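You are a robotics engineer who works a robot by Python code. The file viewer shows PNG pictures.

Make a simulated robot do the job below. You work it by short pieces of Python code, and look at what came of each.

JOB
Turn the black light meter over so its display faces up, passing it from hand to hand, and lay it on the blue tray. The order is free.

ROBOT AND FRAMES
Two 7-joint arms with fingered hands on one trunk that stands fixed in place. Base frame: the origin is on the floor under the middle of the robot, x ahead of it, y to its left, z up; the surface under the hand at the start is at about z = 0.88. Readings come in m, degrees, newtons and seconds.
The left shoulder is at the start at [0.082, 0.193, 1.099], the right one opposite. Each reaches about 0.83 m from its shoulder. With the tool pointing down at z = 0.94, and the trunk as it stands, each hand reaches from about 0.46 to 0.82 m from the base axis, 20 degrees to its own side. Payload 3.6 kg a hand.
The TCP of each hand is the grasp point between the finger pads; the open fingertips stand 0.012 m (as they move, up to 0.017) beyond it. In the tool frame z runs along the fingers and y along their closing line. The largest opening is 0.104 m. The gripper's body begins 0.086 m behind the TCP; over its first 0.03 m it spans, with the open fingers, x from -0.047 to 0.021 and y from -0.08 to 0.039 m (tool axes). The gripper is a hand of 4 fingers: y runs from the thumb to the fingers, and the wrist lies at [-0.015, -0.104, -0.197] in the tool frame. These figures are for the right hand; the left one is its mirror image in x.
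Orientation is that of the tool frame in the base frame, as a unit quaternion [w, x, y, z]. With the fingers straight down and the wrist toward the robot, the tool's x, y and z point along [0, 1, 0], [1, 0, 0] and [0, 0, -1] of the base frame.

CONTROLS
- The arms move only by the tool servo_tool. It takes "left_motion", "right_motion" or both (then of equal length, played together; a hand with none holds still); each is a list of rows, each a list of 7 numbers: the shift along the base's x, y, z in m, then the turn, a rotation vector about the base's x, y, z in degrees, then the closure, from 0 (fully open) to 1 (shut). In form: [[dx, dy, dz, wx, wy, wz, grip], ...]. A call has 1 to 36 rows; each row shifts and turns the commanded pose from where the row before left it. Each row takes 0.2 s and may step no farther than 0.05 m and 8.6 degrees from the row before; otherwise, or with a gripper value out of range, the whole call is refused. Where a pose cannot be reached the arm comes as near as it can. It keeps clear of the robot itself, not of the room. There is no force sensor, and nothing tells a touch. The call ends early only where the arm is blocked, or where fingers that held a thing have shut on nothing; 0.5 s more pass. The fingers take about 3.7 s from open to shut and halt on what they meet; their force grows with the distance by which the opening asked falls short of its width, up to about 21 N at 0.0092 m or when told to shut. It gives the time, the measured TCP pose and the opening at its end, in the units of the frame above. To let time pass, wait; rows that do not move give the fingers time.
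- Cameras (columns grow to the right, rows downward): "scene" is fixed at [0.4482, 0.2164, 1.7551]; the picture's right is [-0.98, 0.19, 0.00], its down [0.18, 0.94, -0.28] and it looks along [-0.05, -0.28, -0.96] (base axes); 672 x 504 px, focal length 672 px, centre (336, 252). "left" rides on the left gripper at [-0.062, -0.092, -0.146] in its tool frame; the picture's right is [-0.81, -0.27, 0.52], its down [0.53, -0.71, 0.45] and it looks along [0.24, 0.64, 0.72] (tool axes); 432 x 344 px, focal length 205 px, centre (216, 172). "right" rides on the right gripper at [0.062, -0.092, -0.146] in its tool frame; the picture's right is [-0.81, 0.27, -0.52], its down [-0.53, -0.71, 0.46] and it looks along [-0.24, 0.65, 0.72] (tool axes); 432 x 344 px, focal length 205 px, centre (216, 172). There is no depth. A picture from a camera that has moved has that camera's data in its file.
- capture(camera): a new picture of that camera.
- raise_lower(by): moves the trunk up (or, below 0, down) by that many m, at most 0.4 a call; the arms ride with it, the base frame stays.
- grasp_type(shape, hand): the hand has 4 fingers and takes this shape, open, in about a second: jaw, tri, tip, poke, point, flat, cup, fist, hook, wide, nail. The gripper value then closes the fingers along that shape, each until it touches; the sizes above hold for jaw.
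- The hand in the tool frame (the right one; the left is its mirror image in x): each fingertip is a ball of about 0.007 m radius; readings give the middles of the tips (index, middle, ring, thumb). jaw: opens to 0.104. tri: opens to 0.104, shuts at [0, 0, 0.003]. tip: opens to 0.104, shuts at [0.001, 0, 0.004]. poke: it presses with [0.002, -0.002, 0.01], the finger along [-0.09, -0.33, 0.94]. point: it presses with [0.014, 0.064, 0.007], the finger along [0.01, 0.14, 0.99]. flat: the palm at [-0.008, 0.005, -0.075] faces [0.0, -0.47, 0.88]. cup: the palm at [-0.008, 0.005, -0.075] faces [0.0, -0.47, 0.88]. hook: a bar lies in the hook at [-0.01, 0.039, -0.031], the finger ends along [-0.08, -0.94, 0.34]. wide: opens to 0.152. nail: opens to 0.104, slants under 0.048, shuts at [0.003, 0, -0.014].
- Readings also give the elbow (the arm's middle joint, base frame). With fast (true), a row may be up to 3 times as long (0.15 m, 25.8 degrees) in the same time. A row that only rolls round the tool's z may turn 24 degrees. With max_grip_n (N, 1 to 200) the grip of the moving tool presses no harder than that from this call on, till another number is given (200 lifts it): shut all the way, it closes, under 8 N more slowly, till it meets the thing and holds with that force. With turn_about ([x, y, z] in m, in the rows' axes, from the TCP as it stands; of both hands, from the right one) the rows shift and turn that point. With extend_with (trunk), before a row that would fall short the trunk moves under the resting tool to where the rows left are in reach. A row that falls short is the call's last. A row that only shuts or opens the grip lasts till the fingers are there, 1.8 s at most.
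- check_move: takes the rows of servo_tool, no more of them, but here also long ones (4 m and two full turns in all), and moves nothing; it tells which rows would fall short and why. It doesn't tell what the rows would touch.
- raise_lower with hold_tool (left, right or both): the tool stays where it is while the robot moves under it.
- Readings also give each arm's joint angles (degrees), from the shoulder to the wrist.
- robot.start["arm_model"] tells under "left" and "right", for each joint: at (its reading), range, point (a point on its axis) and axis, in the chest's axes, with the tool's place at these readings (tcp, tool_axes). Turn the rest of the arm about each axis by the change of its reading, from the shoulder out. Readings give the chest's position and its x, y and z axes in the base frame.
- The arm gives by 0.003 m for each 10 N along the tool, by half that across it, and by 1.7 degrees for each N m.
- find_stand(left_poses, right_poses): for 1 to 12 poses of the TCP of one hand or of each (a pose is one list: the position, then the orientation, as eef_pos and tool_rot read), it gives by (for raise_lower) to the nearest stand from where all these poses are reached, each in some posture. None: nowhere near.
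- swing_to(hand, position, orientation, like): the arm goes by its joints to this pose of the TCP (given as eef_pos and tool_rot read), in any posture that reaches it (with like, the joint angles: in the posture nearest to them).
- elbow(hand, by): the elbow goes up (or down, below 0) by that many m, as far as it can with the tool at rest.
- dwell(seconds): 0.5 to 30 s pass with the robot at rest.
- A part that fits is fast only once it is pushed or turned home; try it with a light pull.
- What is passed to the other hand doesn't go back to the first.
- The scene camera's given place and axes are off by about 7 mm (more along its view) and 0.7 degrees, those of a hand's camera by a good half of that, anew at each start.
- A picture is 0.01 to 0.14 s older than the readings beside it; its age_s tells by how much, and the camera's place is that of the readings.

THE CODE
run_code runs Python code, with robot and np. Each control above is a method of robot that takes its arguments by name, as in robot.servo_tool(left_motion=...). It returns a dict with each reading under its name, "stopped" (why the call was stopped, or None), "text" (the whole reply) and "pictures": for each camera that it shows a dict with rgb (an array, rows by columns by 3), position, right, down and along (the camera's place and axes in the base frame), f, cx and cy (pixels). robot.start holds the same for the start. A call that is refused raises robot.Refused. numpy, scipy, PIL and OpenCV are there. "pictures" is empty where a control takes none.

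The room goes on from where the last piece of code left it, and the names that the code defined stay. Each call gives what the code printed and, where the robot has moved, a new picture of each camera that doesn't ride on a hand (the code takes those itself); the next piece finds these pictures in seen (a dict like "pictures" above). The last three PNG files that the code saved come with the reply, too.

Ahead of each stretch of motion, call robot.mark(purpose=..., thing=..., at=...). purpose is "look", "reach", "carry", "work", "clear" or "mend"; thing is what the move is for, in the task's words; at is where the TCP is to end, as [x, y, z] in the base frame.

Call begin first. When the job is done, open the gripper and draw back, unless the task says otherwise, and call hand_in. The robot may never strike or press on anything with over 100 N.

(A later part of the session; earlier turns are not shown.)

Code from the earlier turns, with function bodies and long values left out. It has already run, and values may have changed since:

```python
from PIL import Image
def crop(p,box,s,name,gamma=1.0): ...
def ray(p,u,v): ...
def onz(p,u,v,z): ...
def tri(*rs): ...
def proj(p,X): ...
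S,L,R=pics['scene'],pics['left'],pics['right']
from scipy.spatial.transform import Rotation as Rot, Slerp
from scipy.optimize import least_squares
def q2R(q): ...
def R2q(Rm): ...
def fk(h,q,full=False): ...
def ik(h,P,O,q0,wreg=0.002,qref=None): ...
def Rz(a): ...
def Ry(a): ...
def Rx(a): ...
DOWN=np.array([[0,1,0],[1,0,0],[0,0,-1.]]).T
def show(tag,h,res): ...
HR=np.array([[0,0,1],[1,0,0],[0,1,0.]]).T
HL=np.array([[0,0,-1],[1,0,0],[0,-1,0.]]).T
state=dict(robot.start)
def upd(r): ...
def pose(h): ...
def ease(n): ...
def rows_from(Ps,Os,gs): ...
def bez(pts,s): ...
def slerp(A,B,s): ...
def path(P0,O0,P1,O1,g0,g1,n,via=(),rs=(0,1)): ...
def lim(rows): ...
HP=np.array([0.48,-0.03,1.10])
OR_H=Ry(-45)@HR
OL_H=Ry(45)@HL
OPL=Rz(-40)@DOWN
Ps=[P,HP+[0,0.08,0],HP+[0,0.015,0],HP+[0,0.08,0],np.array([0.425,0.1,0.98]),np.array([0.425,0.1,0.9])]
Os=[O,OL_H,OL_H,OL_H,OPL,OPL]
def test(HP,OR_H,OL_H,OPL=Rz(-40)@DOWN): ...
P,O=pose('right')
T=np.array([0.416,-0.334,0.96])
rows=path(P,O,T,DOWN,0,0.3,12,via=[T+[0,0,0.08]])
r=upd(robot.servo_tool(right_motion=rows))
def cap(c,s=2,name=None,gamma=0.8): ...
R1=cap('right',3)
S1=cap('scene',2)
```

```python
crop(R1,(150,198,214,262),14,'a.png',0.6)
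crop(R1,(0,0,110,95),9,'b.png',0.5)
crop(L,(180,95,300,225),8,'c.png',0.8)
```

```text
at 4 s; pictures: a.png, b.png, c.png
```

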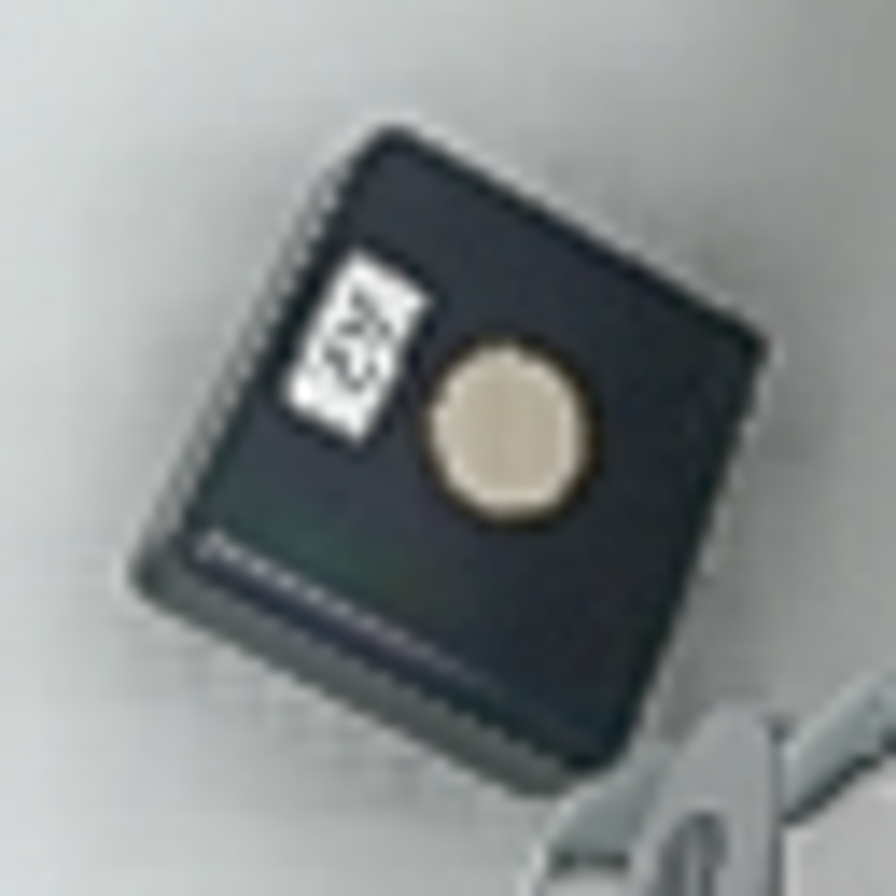

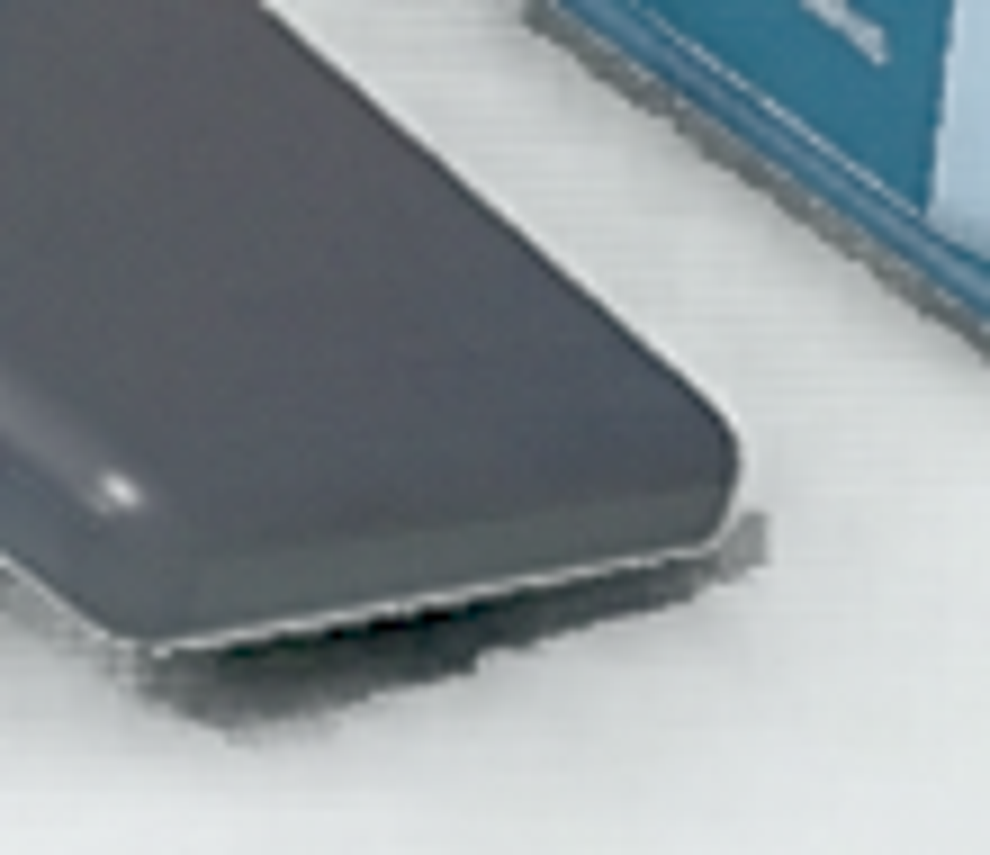

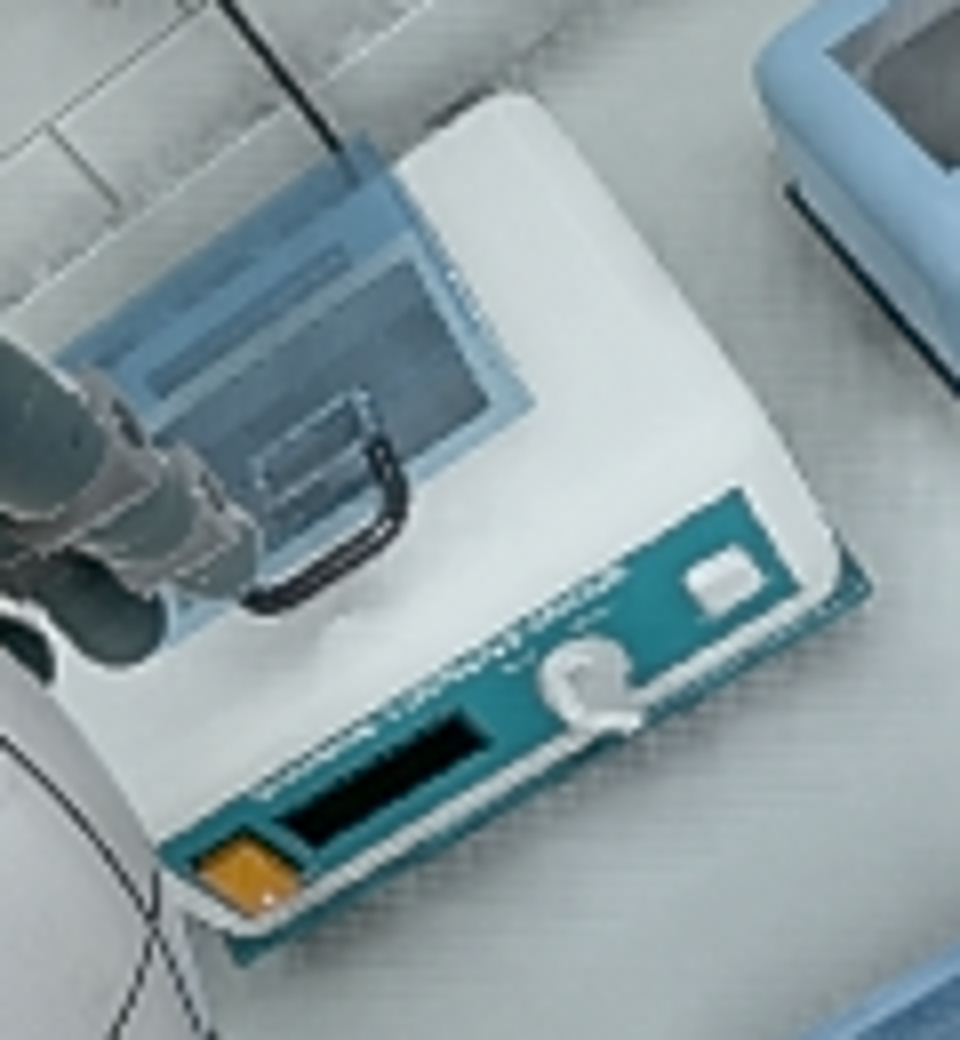

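```python
from PIL import ImageDraw
def gridcrop(p,box,s,gamma=0.7,marks=(),step=10):
    a=(np.array(p['rgb'])/255.)**gamma*255
    im=Image.fromarray(a.astype(np.uint8)).crop(box); im=im.resize((im.width*s,im.height*s),Image.BICUBIC)
    d=ImageDraw.Draw(im)
    for x in range((box[0]//step+1)*step,box[2],step):
        d.line([((x-box[0])*s,0),((x-box[0])*s,8)],fill='red'); d.text(((x-box[0])*s+2,8),str(x),fill='red')
    for y in range((box[1]//step+1)*step,box[3],step):
        d.line([(0,(y-box[1])*s),(8,(y-box[1])*s)],fill='red'); d.text((10,(y-box[1])*s-5),str(y),fill='red')
    for m in marks:
        u,v=(m[0]-box[0])*s,(m[1]-box[1])*s; rr=m[2]*s if len(m)>2 else 2
        d.ellipse([u-rr,v-rr,u+rr,v+rr],outline=m[3] if len(m)>3 else 'lime')
    return im
def tips(st,h):
    return np.array(st[h+'_eef_pos'])+np.array(st[h+'_fingertips'])@q2R(st[h+'_tool_rot']).T
def tipmarks(p,st,h):
    return [(*proj(p,t),p['f']*0.007/((t-p['position'])@p['along'])) for t in tips(st,h) if (t-p['position'])@p['along']>0.02]
def side(ims,name):
    W=sum(i.width for i in ims);H=max(i.height for i in ims);o=Image.new('RGB',(W,H));x=0
    for i in ims:o.paste(i,(x,0));x+=i.width
    o.save(name)
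side([gridcrop(S1,(225,0,335,85),10,marks=tipmarks(S1,state,'right'))],'a.png')
side([gridcrop(R1,(175,150,265,290),7,marks=tipmarks(R1,state,'right')),gridcrop(L,(170,140,260,305),6,marks=tipmarks(L,robot.start,'left'))],'b.png')
side([gridcrop(S,(105,0,275,95),7,marks=tipmarks(S,robot.start,'right'))],'c.png')
```

```text
at 4 s; pictures: a.png, b.png, c.png
```

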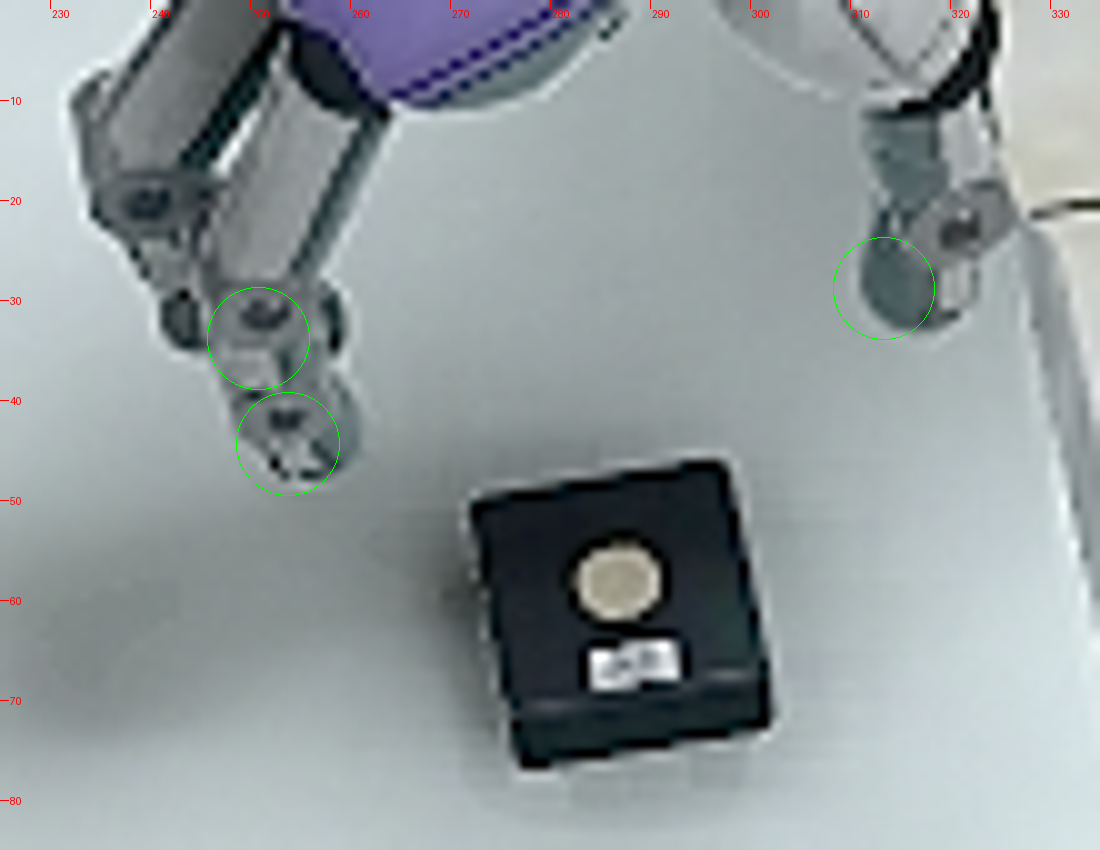

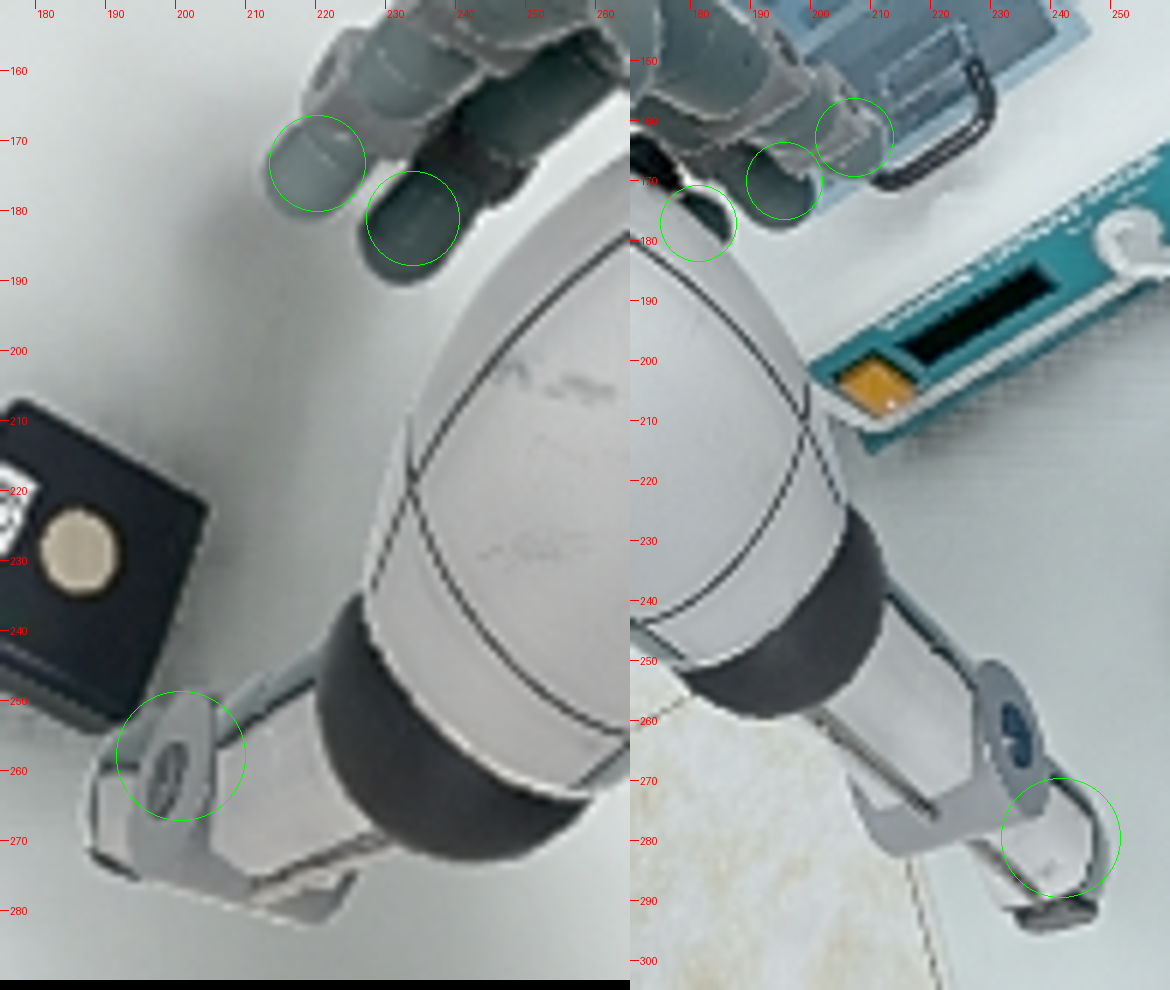

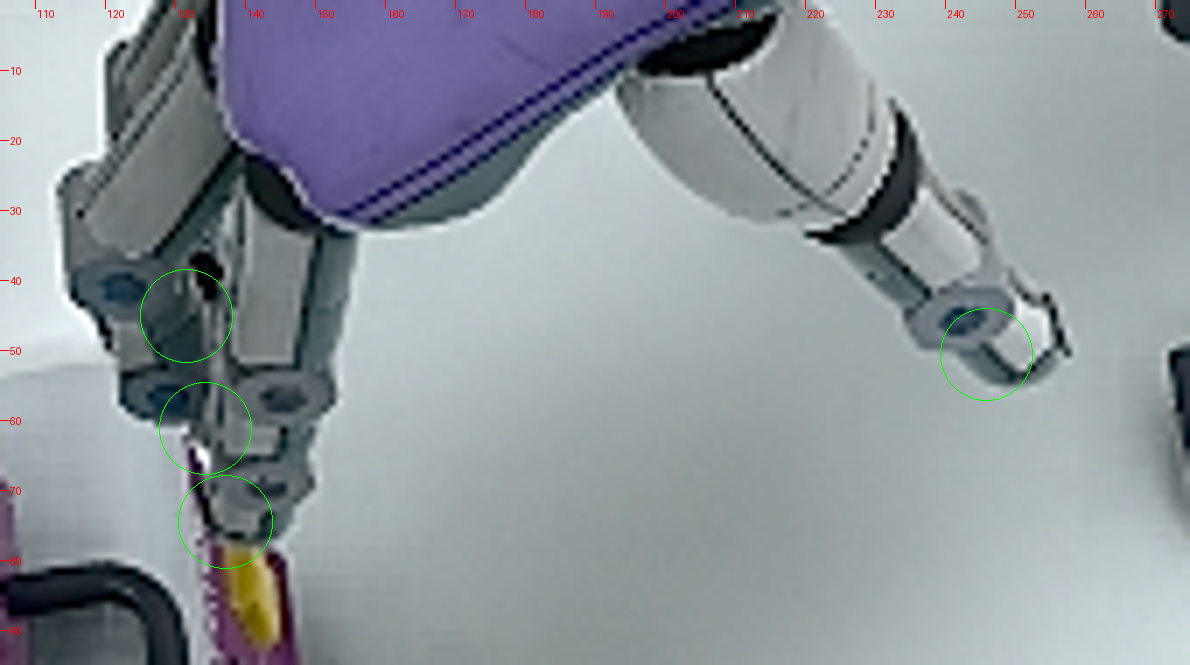

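```python
import cv2
from scipy.ndimage import map_coordinates, gaussian_filter
from scipy.spatial import ConvexHull
def corr(p,c):
    B=np.array([p['right'],p['down'],p['along']]).T
    B2=B@Rot.from_rotvec(np.radians(c[3:6])).as_matrix()
    q=dict(p); q['position']=np.array(p['position'])+B@c[:3]; q['right'],q['down'],q['along']=B2.T
    return q
def outline(p,seed,thr=62):
    g=np.array(p['rgb']).astype(np.float32).max(axis=2)
    m=(gaussian_filter(g,0.6)<thr).astype(np.uint8)
    m=cv2.morphologyEx(m,cv2.MORPH_CLOSE,np.ones((3,3),np.uint8))
    n,lab=cv2.connectedComponents(m); mm=(lab==lab[seed[1],seed[0]]).astype(np.uint8)
    return mm
# hand-picked outline points from the zoomed crops
def cv(pts,x0,y0,s): return np.array([(x0+u/s,y0+v/s) for u,v in pts])
oL=cv([(146,390),(165,366),(300,308),(500,222),(690,140),(725,132),(755,142),(900,238),(1050,340),(1071,380),(1060,420),(1030,442),(850,510),(680,573),(500,643),(410,673),(365,676),(338,660),(250,545),(160,425)],312,115,9)
oS=cv([(121,200),(132,170),(160,160),(350,131),(570,94),(605,98),(632,128),(644,165),(655,400),(665,600),(673,790),(665,828),(635,842),(400,872),(190,898),(150,885),(127,850),(124,500)],195,190,8)
oR=cv([(10,272),(150,188),(295,102),(330,95),(365,108),(600,272),(850,447),(872,478),(862,510),(720,668),(570,835),(525,856),(485,843),(300,730),(150,638),(10,550)],0,155,8)
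oR1=cv([(270,8),(480,192),(700,385),(740,455),(735,510),(705,545),(450,595),(170,645),(120,642),(80,618),(10,562)],0,0,9)
sph=np.array([[np.sqrt(1-z*z)*np.cos(i*2.39996),np.sqrt(1-z*z)*np.sin(i*2.39996),z] for i,z in enumerate(np.linspace(-1,1,400))])
SG=np.array([[a,b,c] for a in(-1,1) for b in(-1,1) for c in(-1,1)])
EDG=[(i,j) for i in range(8) for j in range(i) if np.abs(SG[i]-SG[j]).sum()==2]
def sil_res(p,uv,C,Rb,dims,r):
    V=C+(SG*(np.array(dims)/2-r))@Rb.T; out=[]
    for u,v in uv:
        o,d=ray(p,u,v)
        e1=np.cross(d,[0.3,0.5,0.81]);e1/=np.linalg.norm(e1);e2=np.cross(d,e1)
        W=np.c_[(V-o)@e1,(V-o)@e2]
        hv=ConvexHull(W); H=W[hv.vertices]; A=H;B=np.roll(H,-1,0)
        t=np.clip(-(A*(B-A)).sum(1)/((B-A)**2).sum(1),0,1)
        dist=np.linalg.norm(A+t[:,None]*(B-A),axis=1).min()
        if (hv.equations[:,2]<=0).all(): dist=-dist
        out.append((dist-r)*p['f']/np.linalg.norm(C-o))
    return np.array(out)
st0=robot.start; st1=R1['state']
tipobs=[('scene',S1,tips(st1,'right')[0],(256.0,42.9)),('scene',S1,tips(st1,'right')[3],(316.2,27.9)),
('scene',S,tips(st0,'right')[0],(140.3,71.3)),('scene',S,tips(st0,'right')[3],(249.8,48.3)),
('right',R1,tips(st1,'right')[0],(219.4,174.3)),('right',R1,tips(st1,'right')[1],(232.7,183.7)),
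('left',L,tips(st0,'left')[0],(206.8,163.5)),('left',L,tips(st0,'left')[1],(194.7,171.5))]
ties=[[('scene',S,(286.8,58.2)),('right',R1,(186.3,228.8))],[('scene',S,(288.5,66.6)),('right',R1,(175.4,222.6))]]
sils=[('left',L,oL),('scene',S,oS),('right',R,oR),('right',R1,oR1)]
CI={'scene':0,'left':1,'right':2}
SIG=np.array([0.005,0.005,0.008,.5,.5,.5]+[0.003,0.003,0.004,.3,.3,.3]*2)
def fit(x0):
    def f(x):
        C=x[:3];Rb=Rot.from_rotvec(x[3:6]).as_matrix();cs=x[10:].reshape(3,6);res=[x[10:]/SIG]
        for c,p,uv in sils: res.append(sil_res(corr(p,cs[CI[c]]),uv,C,Rb,x[6:9],x[9])/0.7)
        for c,p,X,uv in tipobs: res.append((proj(corr(p,cs[CI[c]]),X)-uv)/1.2)
        for t in ties:
            ps=[corr(p,cs[CI[c]]) for c,p,uv in t]
            X,_=tri(*[ray(q,*o[2]) for q,o in zip(ps,t)])
            for q,o in zip(ps,t): res.append((proj(q,X)-o[2])/0.6)
        return np.concatenate(res)
    s=least_squares(f,x0,x_scale=np.r_[[0.003]*3,[0.02]*3,[0.003]*4,SIG],max_nfev=30)
    x=s.x; print('cost',s.cost,len(s.fun)); print('C',x[:3],'dims',x[6:9],'r',x[9]); print(Rot.from_rotvec(x[3:6]).as_matrix()); print(x[10:].reshape(3,6))
    print('sd',np.sqrt(np.diag(np.linalg.inv(s.jac.T@s.jac)))[:10])
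    return x
x=fit(np.r_[0.522,-0.048,0.91,0.08,0.22,-0.1,0.088,0.128,0.02,0.006,np.zeros(18)])
Rb=Rot.from_rotvec(x[3:6]).as_matrix()
print(x[:3]+(SG*(x[6:9]/2-x[9]))@Rb.T-[0,0,x[9]])
cs=x[10:].reshape(3,6)
print(tri(ray(corr(S,cs[0]),286.8,58.2),ray(corr(R1,cs[2]),186.3,228.8)))
side([gridcrop(S,(40,205,185,350),7)],'a.png')
side([gridcrop(L,(268,62,372,156),9)],'b.png')
side([gridcrop(R,(52,80,172,188),8)],'c.png')
```

```text
cost 7.747242022434418 107
C [ 0.5236 -0.0495  0.9064] dims [0.089  0.1291 0.022 ] r 0.007650611839463472
[[ 0.9818  0.1083  0.1559]
 [-0.0913  0.9895 -0.1122]
 [-0.1664  0.0959  0.9814]]
[[-0.0019  0.0025 -0.0034 -0.0516 -0.0208 -0.1952]
 [ 0.0005 -0.0006 -0.0022  0.1419  0.0762 -0.0681]
 [ 0.0018 -0.0021  0.0023 -0.2702 -0.1251  0.1119]]
sd [0.0014 0.0011 0.0023 0.0132 0.0208 0.0068 0.0012 0.0012 0.0018 0.0015]
[[ 0.4807 -0.102   0.8961]
 [ 0.4818 -0.1028  0.9027]
 [ 0.493   0.0106  0.907 ]
 [ 0.4941  0.0098  0.9136]
 [ 0.5531 -0.1087  0.8838]
 [ 0.5541 -0.1095  0.8904]
 [ 0.5654  0.0038  0.8947]
 [ 0.5664  0.0031  0.9013]]
(array([ 0.4194, -0.3342,  0.8931]), [0.0001, 0.0001])
at 4 s; pictures: a.png, b.png, c.png
```

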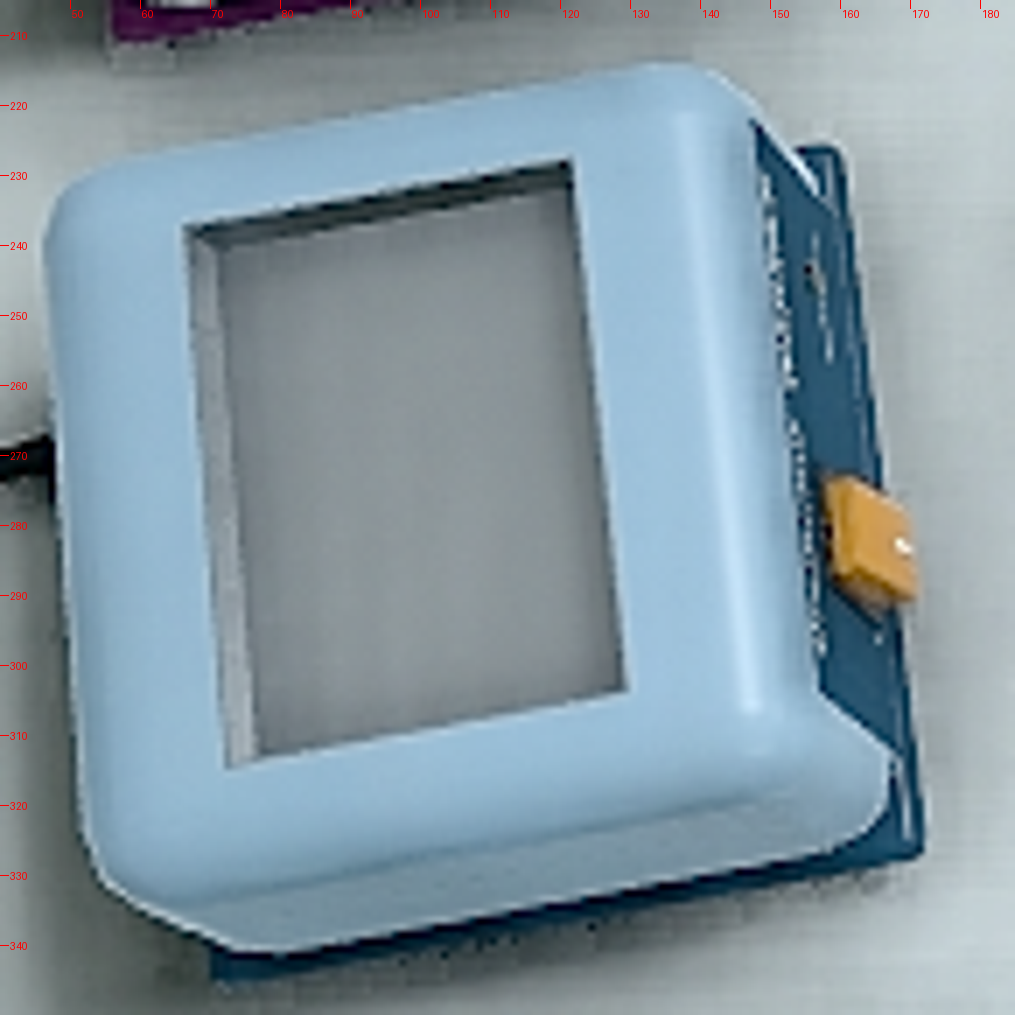

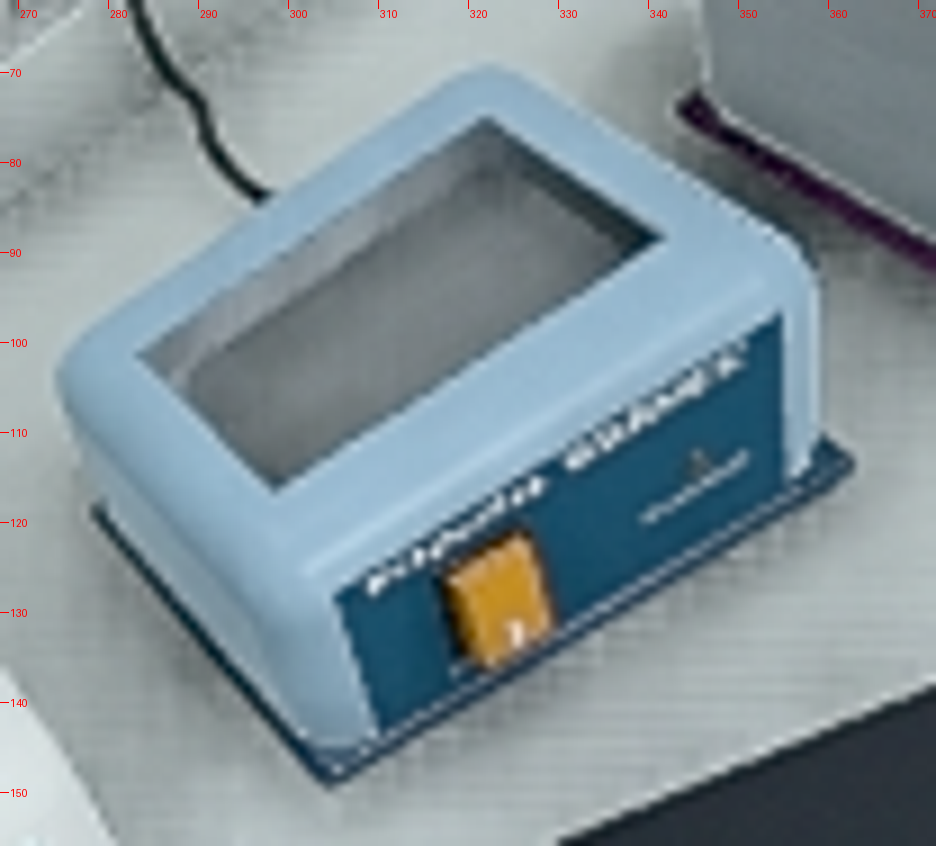

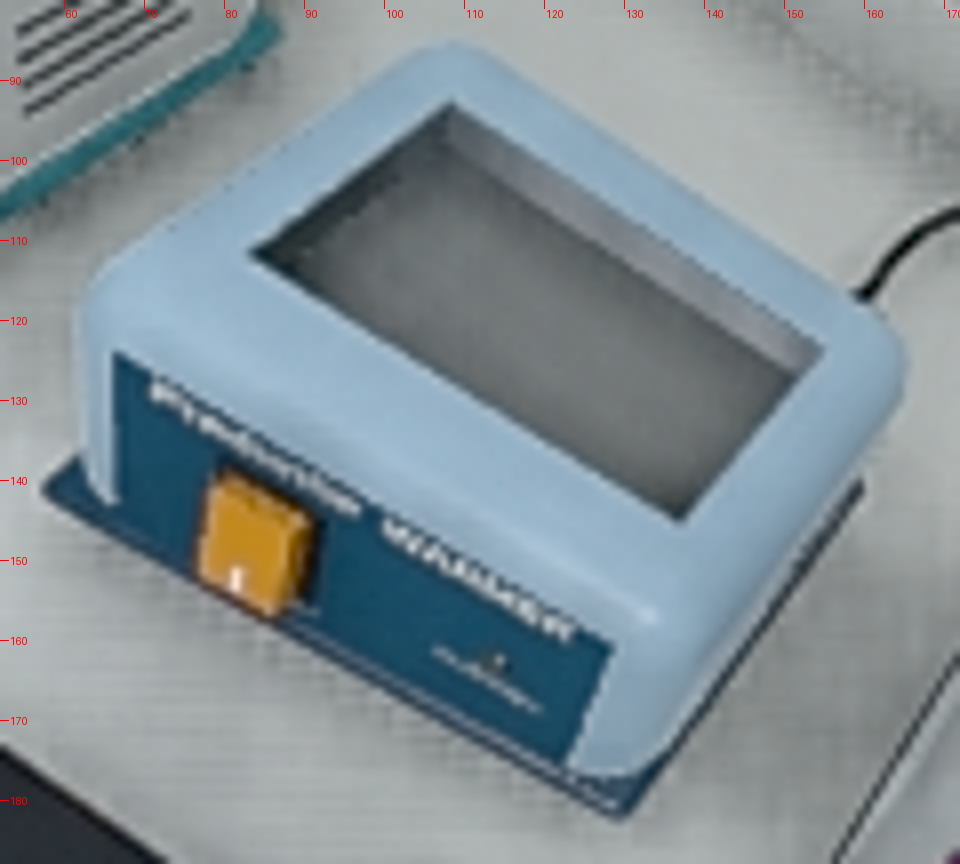

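```python
a=cv([(183,226),(573,158),(628,690),(226,769),(903,545),(815,277)],40,205,7)
b=cv([(487,117),(666,237),(274,493),(134,354),(516,635),(699,466)],268,62,9)
c=cv([(824,350),(682,522),(247,253),(452,101),(237,579),(495,668)],52,80,8)
ties=ties[:2]+[[('scene',S,a[i]),('left',L,b[i]),('right',R,c[i])] for i in range(6)]
x=fit(x); cs=x[10:].reshape(3,6); Rb=Rot.from_rotvec(x[3:6]).as_matrix(); C=x[:3].copy()
print(x[:3]+(SG*(x[6:9]/2-x[9]))@Rb.T-[0,0,x[9]])
for t in ties: print(tri(*[ray(corr(p,cs[CI[c_]]),*uv) for c_,p,uv in t]))
Sc,Lc,Rc,R1c=corr(S,cs[0]),corr(L,cs[1]),corr(R,cs[2]),corr(R1,cs[2])
print('warmer foot',tri(ray(Sc,*cv([(922,856)],40,205,7)[0]),ray(Lc,*cv([(331,788)],268,62,9)[0])))
print('warmer foot',tri(ray(Lc,*cv([(856,468)],268,62,9)[0]),ray(Rc,*cv([(622,821)],52,80,8)[0]),ray(R1c,338/3,119/3)))
OG=Rb@DOWN
def testR(s,HP,OH):
    P,O=pose('right'); G=C+Rb@[0,s,0.001]
    Ps=[P,G+Rb[:,2]*0.07,G,G+[0,0,0.07],HP,HP-0.1*OH[:,2]]; Os=[O,OG,OG,OG,OH,OH]
    return robot.check_move(right_motion=rows_from(Ps,Os,[0.]*6))['text'].split('\n')[0][:150]
def testL(HP,OH,PL,OPL):
    P,O=pose('left')
    Ps=[P,HP-0.07*OH[:,2],HP,PL+[0,0,0.07],PL]; Os=[O,OH,OH,OPL,OPL]
    return robot.check_move(left_motion=rows_from(Ps,Os,[0.]*6))['text'].split('\n')[0][:250]
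for roll in [0,20,40]:
  for s in [0.02,-0.02]:
    HC=np.array([0.51,-0.02,1.10]); up=Ry(roll)@[0,0,1.]
    print(roll,s,testR(s,HC+s*up,Ry(roll)@HR),'|',testL(HC-s*up,Ry(roll)@HL,np.array([0.418,0.10+s,0.897]),Rz(-5)@DOWN))
```

```text
cost 11.62752309908364 143
C [ 0.5246 -0.0496  0.9044] dims [0.0893 0.1293 0.0222] r 0.007618488849378924
[[ 0.9805  0.1114  0.162 ]
 [-0.0948  0.9898 -0.1065]
 [-0.1722  0.0891  0.981 ]]
[[-0.0017  0.0029 -0.0062 -0.0893 -0.0695 -0.0168]
 [ 0.0005 -0.0003 -0.0021  0.2295  0.0451 -0.023 ]
 [ 0.0018 -0.0022  0.0045 -0.3235 -0.2513  0.0628]]
sd [0.0012 0.001  0.002  0.0129 0.0205 0.0066 0.0012 0.0012 0.0018 0.0015]
[[ 0.4813 -0.1022  0.8947]
 [ 0.4825 -0.1029  0.9015]
 [ 0.494   0.0107  0.9048]
 [ 0.4952  0.01    0.9117]
 [ 0.5539 -0.1092  0.8819]
 [ 0.5551 -0.11    0.8888]
 [ 0.5667  0.0037  0.8921]
 [ 0.5678  0.0029  0.8989]]
(array([ 0.4193, -0.3337,  0.8939]), [0.0001, 0.0001])
(array([ 0.4193, -0.3194,  0.8942]), [0.0001, 0.0001])
(array([ 0.7339, -0.0908,  0.9632]), [0.0002, 0.0005, 0.0004])
(array([ 0.6651, -0.0904,  0.9642]), [0.0006, 0.0004, 0.001])
(array([0.6651, 0.0083, 0.9644]), [0.0004, 0.0004, 0.0007])
(array([0.7349, 0.0085, 0.9631]), [0.0005, 0.0003, 0.0004])
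(array([ 0.6244, -0.021 ,  0.9187]), [0.0005, 0.0005, 0.0002])
(array([ 0.6332, -0.0735,  0.9254]), [0.0001, 0.0001, 0.0001])
warmer foot (array([0.6345, 0.0291, 0.8881]), [0.0008, 0.0008])
warmer foot (array([ 0.6348, -0.1118,  0.8861]), [0.0017, 0.001, 0.0024])
0 0.02 every row is in reach | left hand would fall short: row 4 (row 4: joint 4 at its end (1 is at the shoulder); short by 0.035 m and 0.0 degrees; the last pose is in reach with the trunk moved by 0.05 m; with extend_with the robot looks for a place from which the rows are in r
0 -0.02 every row is in reach | every row is in reach
20 0.02 every row is in reach | left hand would fall short: row 4 (row 4: joint 4 at its end (1 is at the shoulder); short by 0.035 m and 0.0 degrees; the last pose is in reach with the trunk moved by 0.05 m; with extend_with the robot looks for a place from which the rows are in r
20 -0.02 every row is in reach | every row is in reach
40 0.02 every row is in reach | left hand would fall short: row 4 (row 4: joint 4 at its end (1 is at the shoulder); short by 0.036 m and 0.0 degrees; the last pose is in reach with the trunk moved by 0.05 m; with extend_with the robot looks for a place from which the rows are in r
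40 -0.02 every row is in reach | every row is in reach
at 4 s; pictures: scene
```

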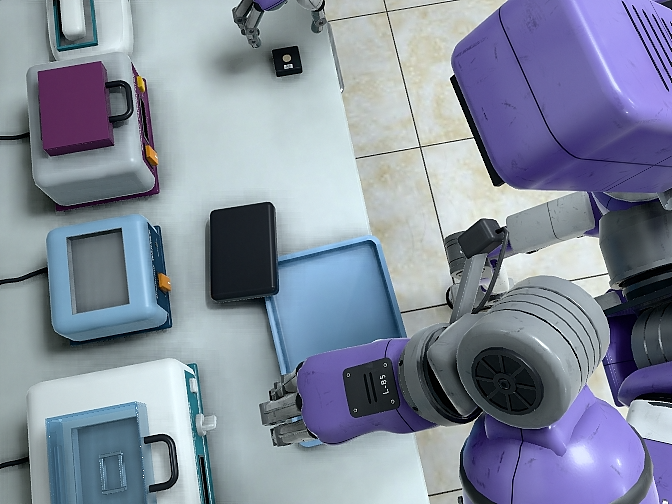

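```python
G=C+Rb@[0,-0.02,0.002]
robot.mark(purpose="reach",thing="black light meter",at=[round(float(v),3) for v in G])
P,O=pose('right'); T=G+Rb[:,2]*0.05
rows=path(P,O,T,OG,0.3,0.0,12,via=[(P+T)/2+[-0.01,0,0.035],T+[0,-0.01,0.05]],rs=(0,0.85))
print(lim(rows))
r=upd(robot.servo_tool(right_motion=rows)); print(r['stopped'],T,pose('right'),state['right_opening'],state['right_fingertips'],state['right_joint angles'])
R2=cap('right',3); S2=cap('scene',0); L2=cap('left',3)
```

```text
(12, np.float64(0.04538601062565024), np.float64(1.9251517250605654))
None [ 0.5307 -0.075   0.9537] (array([ 0.5307, -0.0749,  0.9545]), array([[ 0.1123,  0.9811, -0.1577],
       [ 0.9893, -0.0956,  0.1098],
       [ 0.0926, -0.1683, -0.9814]])) 0.1017 [[0.0095, 0.0591, 0.0034], [-0.0079, 0.059, 0.0042], [-0.0246, -0.0073, -0.0551], [0.0003, -0.0587, 0.0021]] [114.8, 35.9, -68.0, 110.1, -116.2, 97.1, -105.2]
at 7 s; pictures: scene, right.png, left.png
```

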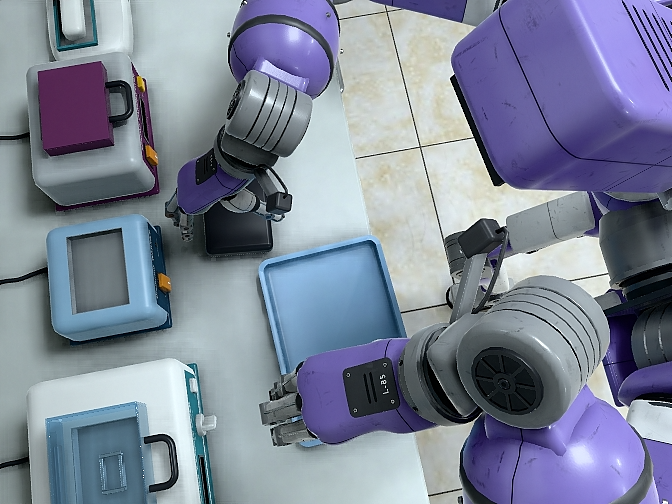

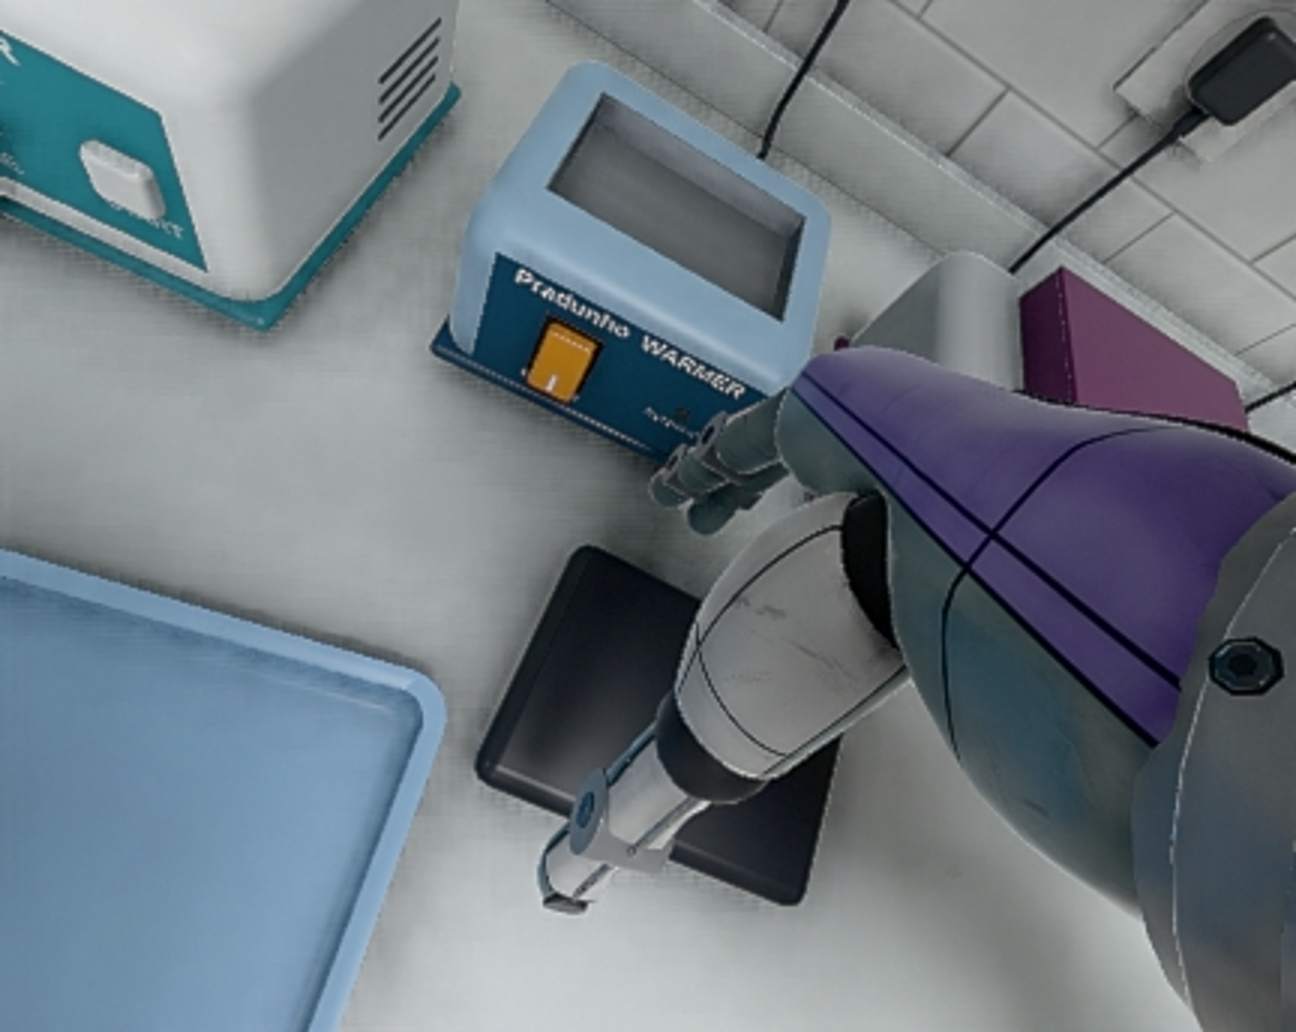

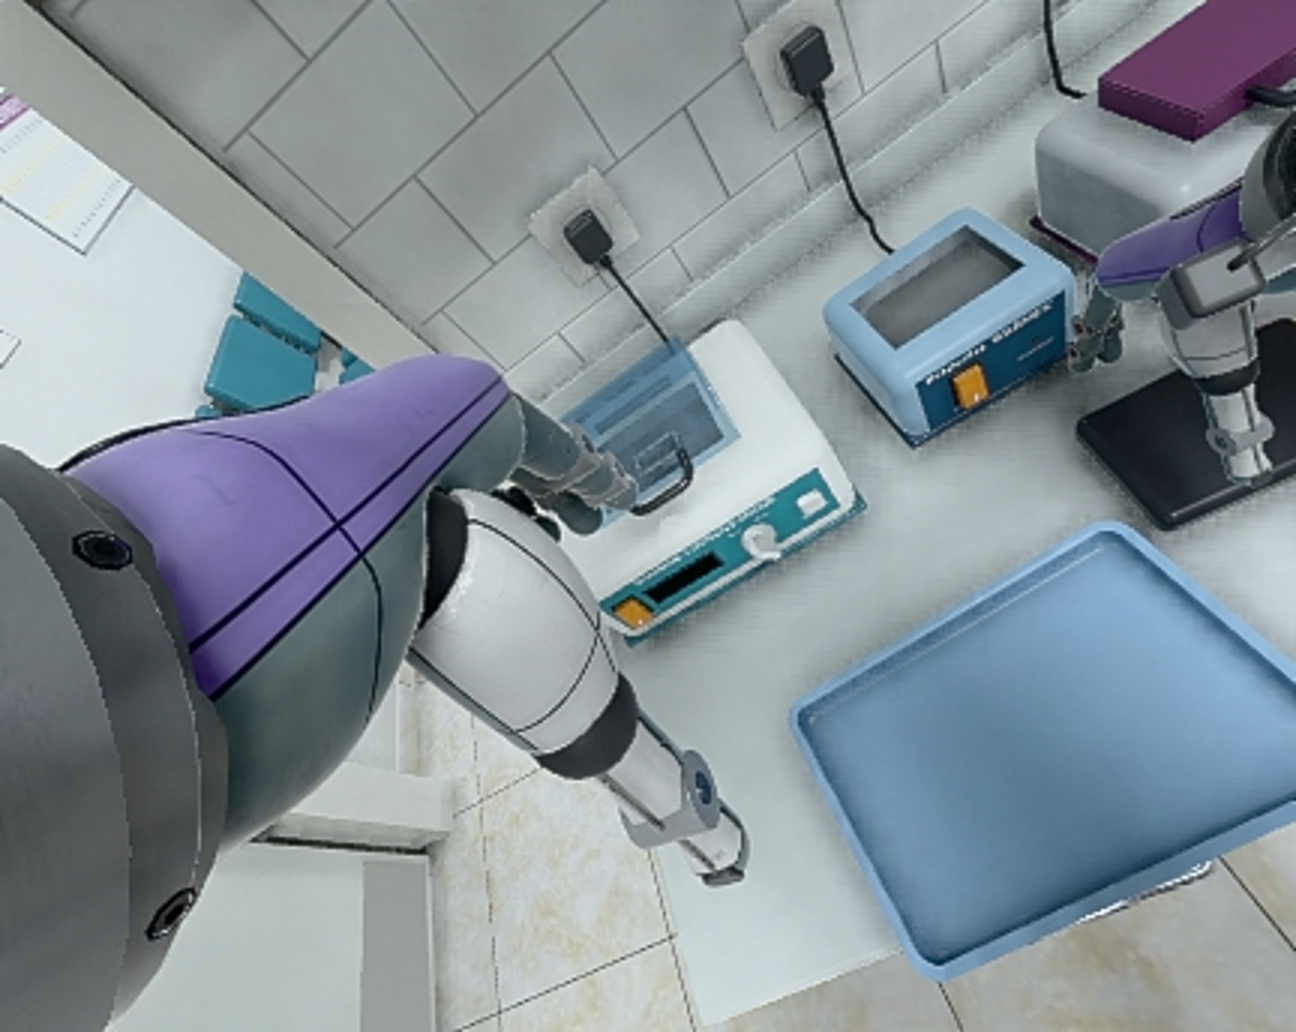

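```python
R2b=cap('right',0); S2b=cap('scene',0); L2b=cap('left',0)
print(state['time_s'],np.abs(gaussian_filter(R2b['rgb'].astype(float)-R2['rgb'],(1,1,0)))[170:310,150:290].max())
R2,S2,L2=R2b,S2b,L2b
side([gridcrop(R2,(150,172,290,312),7,0.55)],'a.png')
side([gridcrop(S2,(190,160,290,270),9,0.55)],'b.png')
side([gridcrop(L2,(348,95,432,185),10,0.55)],'c.png')
```

```text
6.7 16.305655822932675
at 7 s; pictures: a.png, b.png, c.png
```

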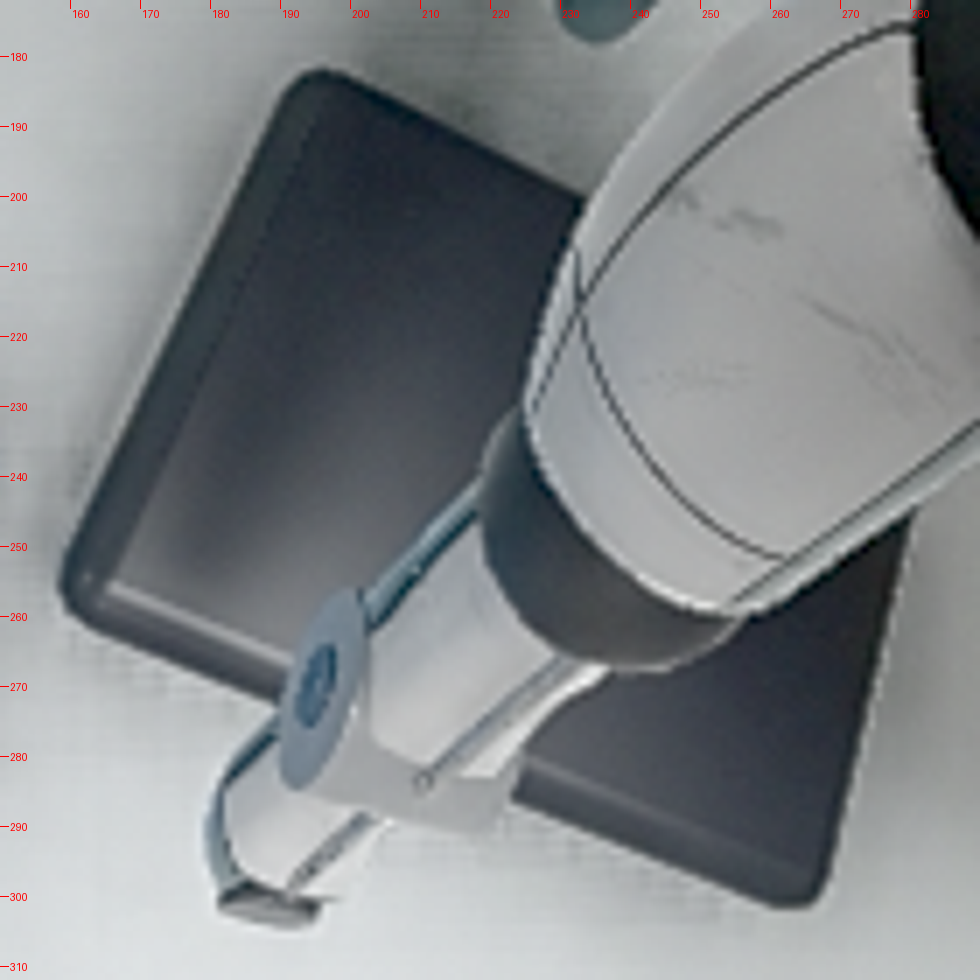

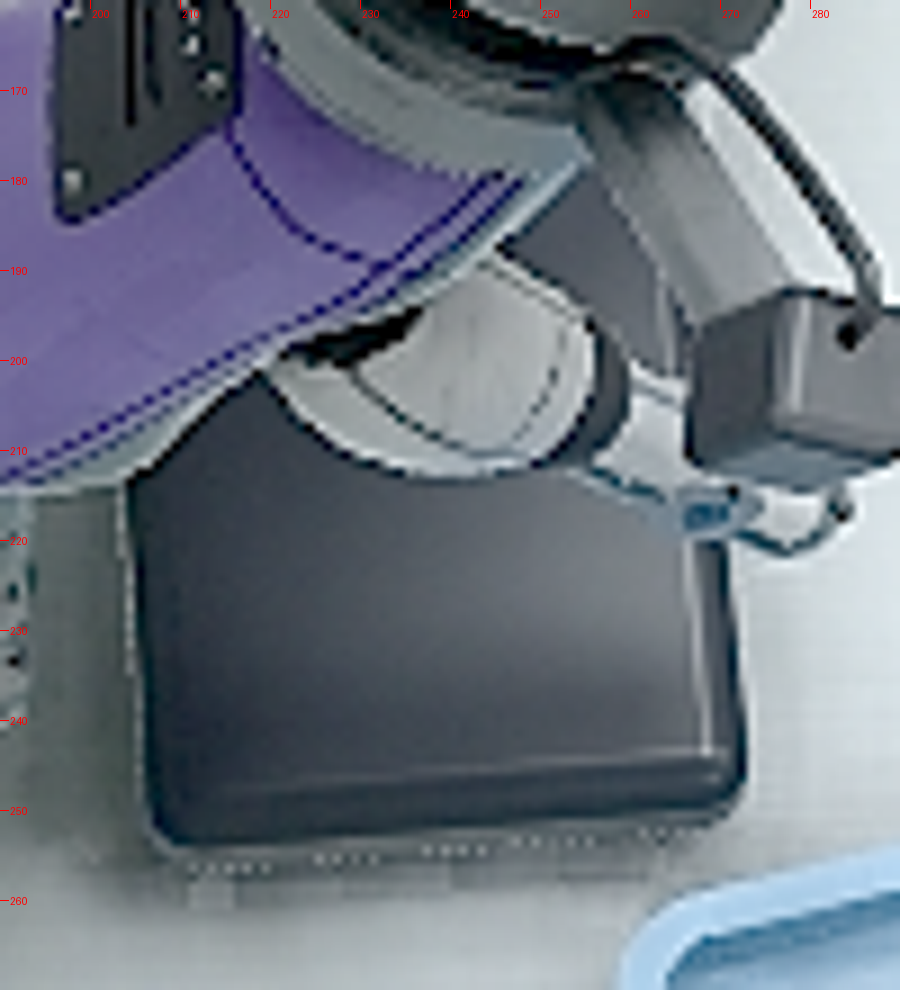

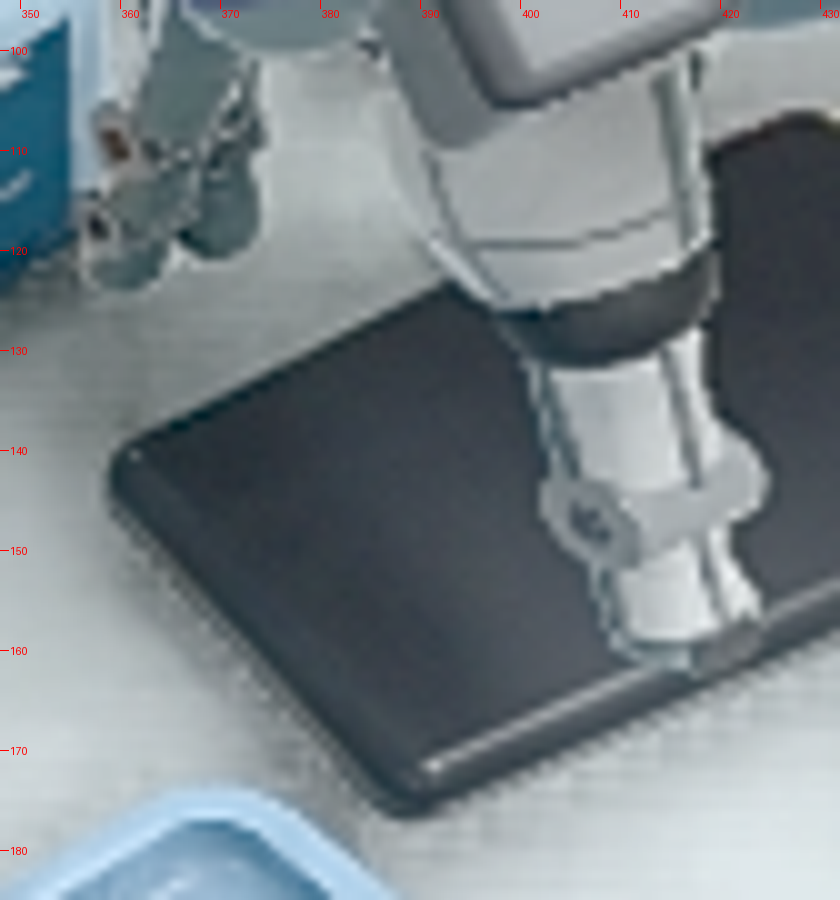

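```python
oR2=cv([(58,588),(70,542),(170,324),(275,104),(298,75),(325,67),(360,78),(470,138),(575,192),(912,520),(870,700),(830,880),(815,903),(790,910),(755,901),(640,852),(520,802),(270,702),(180,667),(90,630),(68,614)],150,172,7)
oS2=cv([(124,500),(135,660),(146,810),(160,845),(200,864),(450,846),(680,830),(728,815),(748,775),(740,660),(728,550)],190,160,9)
oL2=cv([(108,475),(125,442),(280,364),(440,285),(730,142),(800,112),(820,622),(620,723),(440,812),(400,820),(362,806),(240,662),(118,518)],348,95,10)
well2=np.array([(603,93),(807,221),(782,323),(547,189)])/3
ties[5].append(('right',R2,well2[0]));ties[2].append(('right',R2,well2[1]));ties[3].append(('right',R2,well2[2]));ties[4].append(('right',R2,well2[3]));ties[6].append(('right',R2,(552/3,382/3)))
sils2=[('right',R2,oR2),('scene',S2,oS2),('left',L2,oL2)]
tipobs+= [('left',L2,tips(state,'right')[0],(360.3,119.2)),('left',L2,tips(state,'right')[1],(369.4,116.2))]
def fit2(x0):
    def f(x):
        cs=x[10:28].reshape(3,6);res=[x[10:28]/SIG]
        for ss,y in((sils,x[:6]),(sils2,x[28:34])):
            Rb=Rot.from_rotvec(y[3:6]).as_matrix()
            for c,p,uv in ss: res.append(sil_res(corr(p,cs[CI[c]]),uv,y[:3],Rb,x[6:9],x[9])/0.7)
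        for c,p,X,uv in tipobs: res.append((proj(corr(p,cs[CI[c]]),X)-uv)/1.2)
        for t in ties:
            ps=[corr(p,cs[CI[c]]) for c,p,uv in t]
            X,_=tri(*[ray(q,*o[2]) for q,o in zip(ps,t)])
            for q,o in zip(ps,t): res.append((proj(q,X)-o[2])/0.6)
        return np.concatenate(res)
    s=least_squares(f,x0,x_scale=np.r_[[0.003]*3,[0.02]*3,[0.003]*4,SIG,[0.003]*3,[0.02]*3],max_nfev=20)
    x=s.x; print('cost',s.cost,len(s.fun)); print('C',x[28:31],'dims',x[6:9],'r',x[9]); print(np.degrees(x[31:34])); print(x[10:28].reshape(3,6))
    print('sd',np.sqrt(np.diag(np.linalg.inv(s.jac.T@s.jac)))[[28,29,30,31,32,33,6,7,8,9]])
    return x
x2=fit2(np.r_[x,0.52,-0.11,0.892,0,0,-0.1])
cs=x2[10:28].reshape(3,6);C=x2[28:31].copy();Rb=Rot.from_rotvec(x2[31:34]).as_matrix();DIM=x2[6:9];RAD=x2[9]
print(C+(SG*(DIM/2-RAD))@Rb.T-[0,0,RAD])
print((x2[:3]+(SG*(DIM/2-RAD))@Rot.from_rotvec(x2[3:6]).as_matrix().T-[0,0,RAD])[:,2].min())
```

```text
cost 21.519244445913312 202
C [ 0.526  -0.1152  0.8974] dims [0.0886 0.1289 0.0224] r 0.007039629774859017
[ 0.6604 -5.8134 -3.8036]
[[-0.0018  0.0028 -0.0055 -0.1033 -0.0801 -0.0054]
 [ 0.0004 -0.0004 -0.0024  0.202   0.0401 -0.0499]
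 [ 0.0016 -0.0017  0.0054 -0.2696 -0.3104  0.1936]]
sd [0.0009 0.001  0.0021 0.0189 0.0237 0.0063 0.0007 0.0009 0.0015 0.0009]
[[ 0.4856 -0.17    0.8816]
 [ 0.4848 -0.1701  0.8899]
 [ 0.4932 -0.0554  0.8833]
 [ 0.4923 -0.0555  0.8916]
 [ 0.5596 -0.175   0.8891]
 [ 0.5588 -0.175   0.8974]
 [ 0.5672 -0.0604  0.8908]
 [ 0.5663 -0.0605  0.8991]]
0.881673699100786
at 7 s; pictures: none, as the robot has not moved
```

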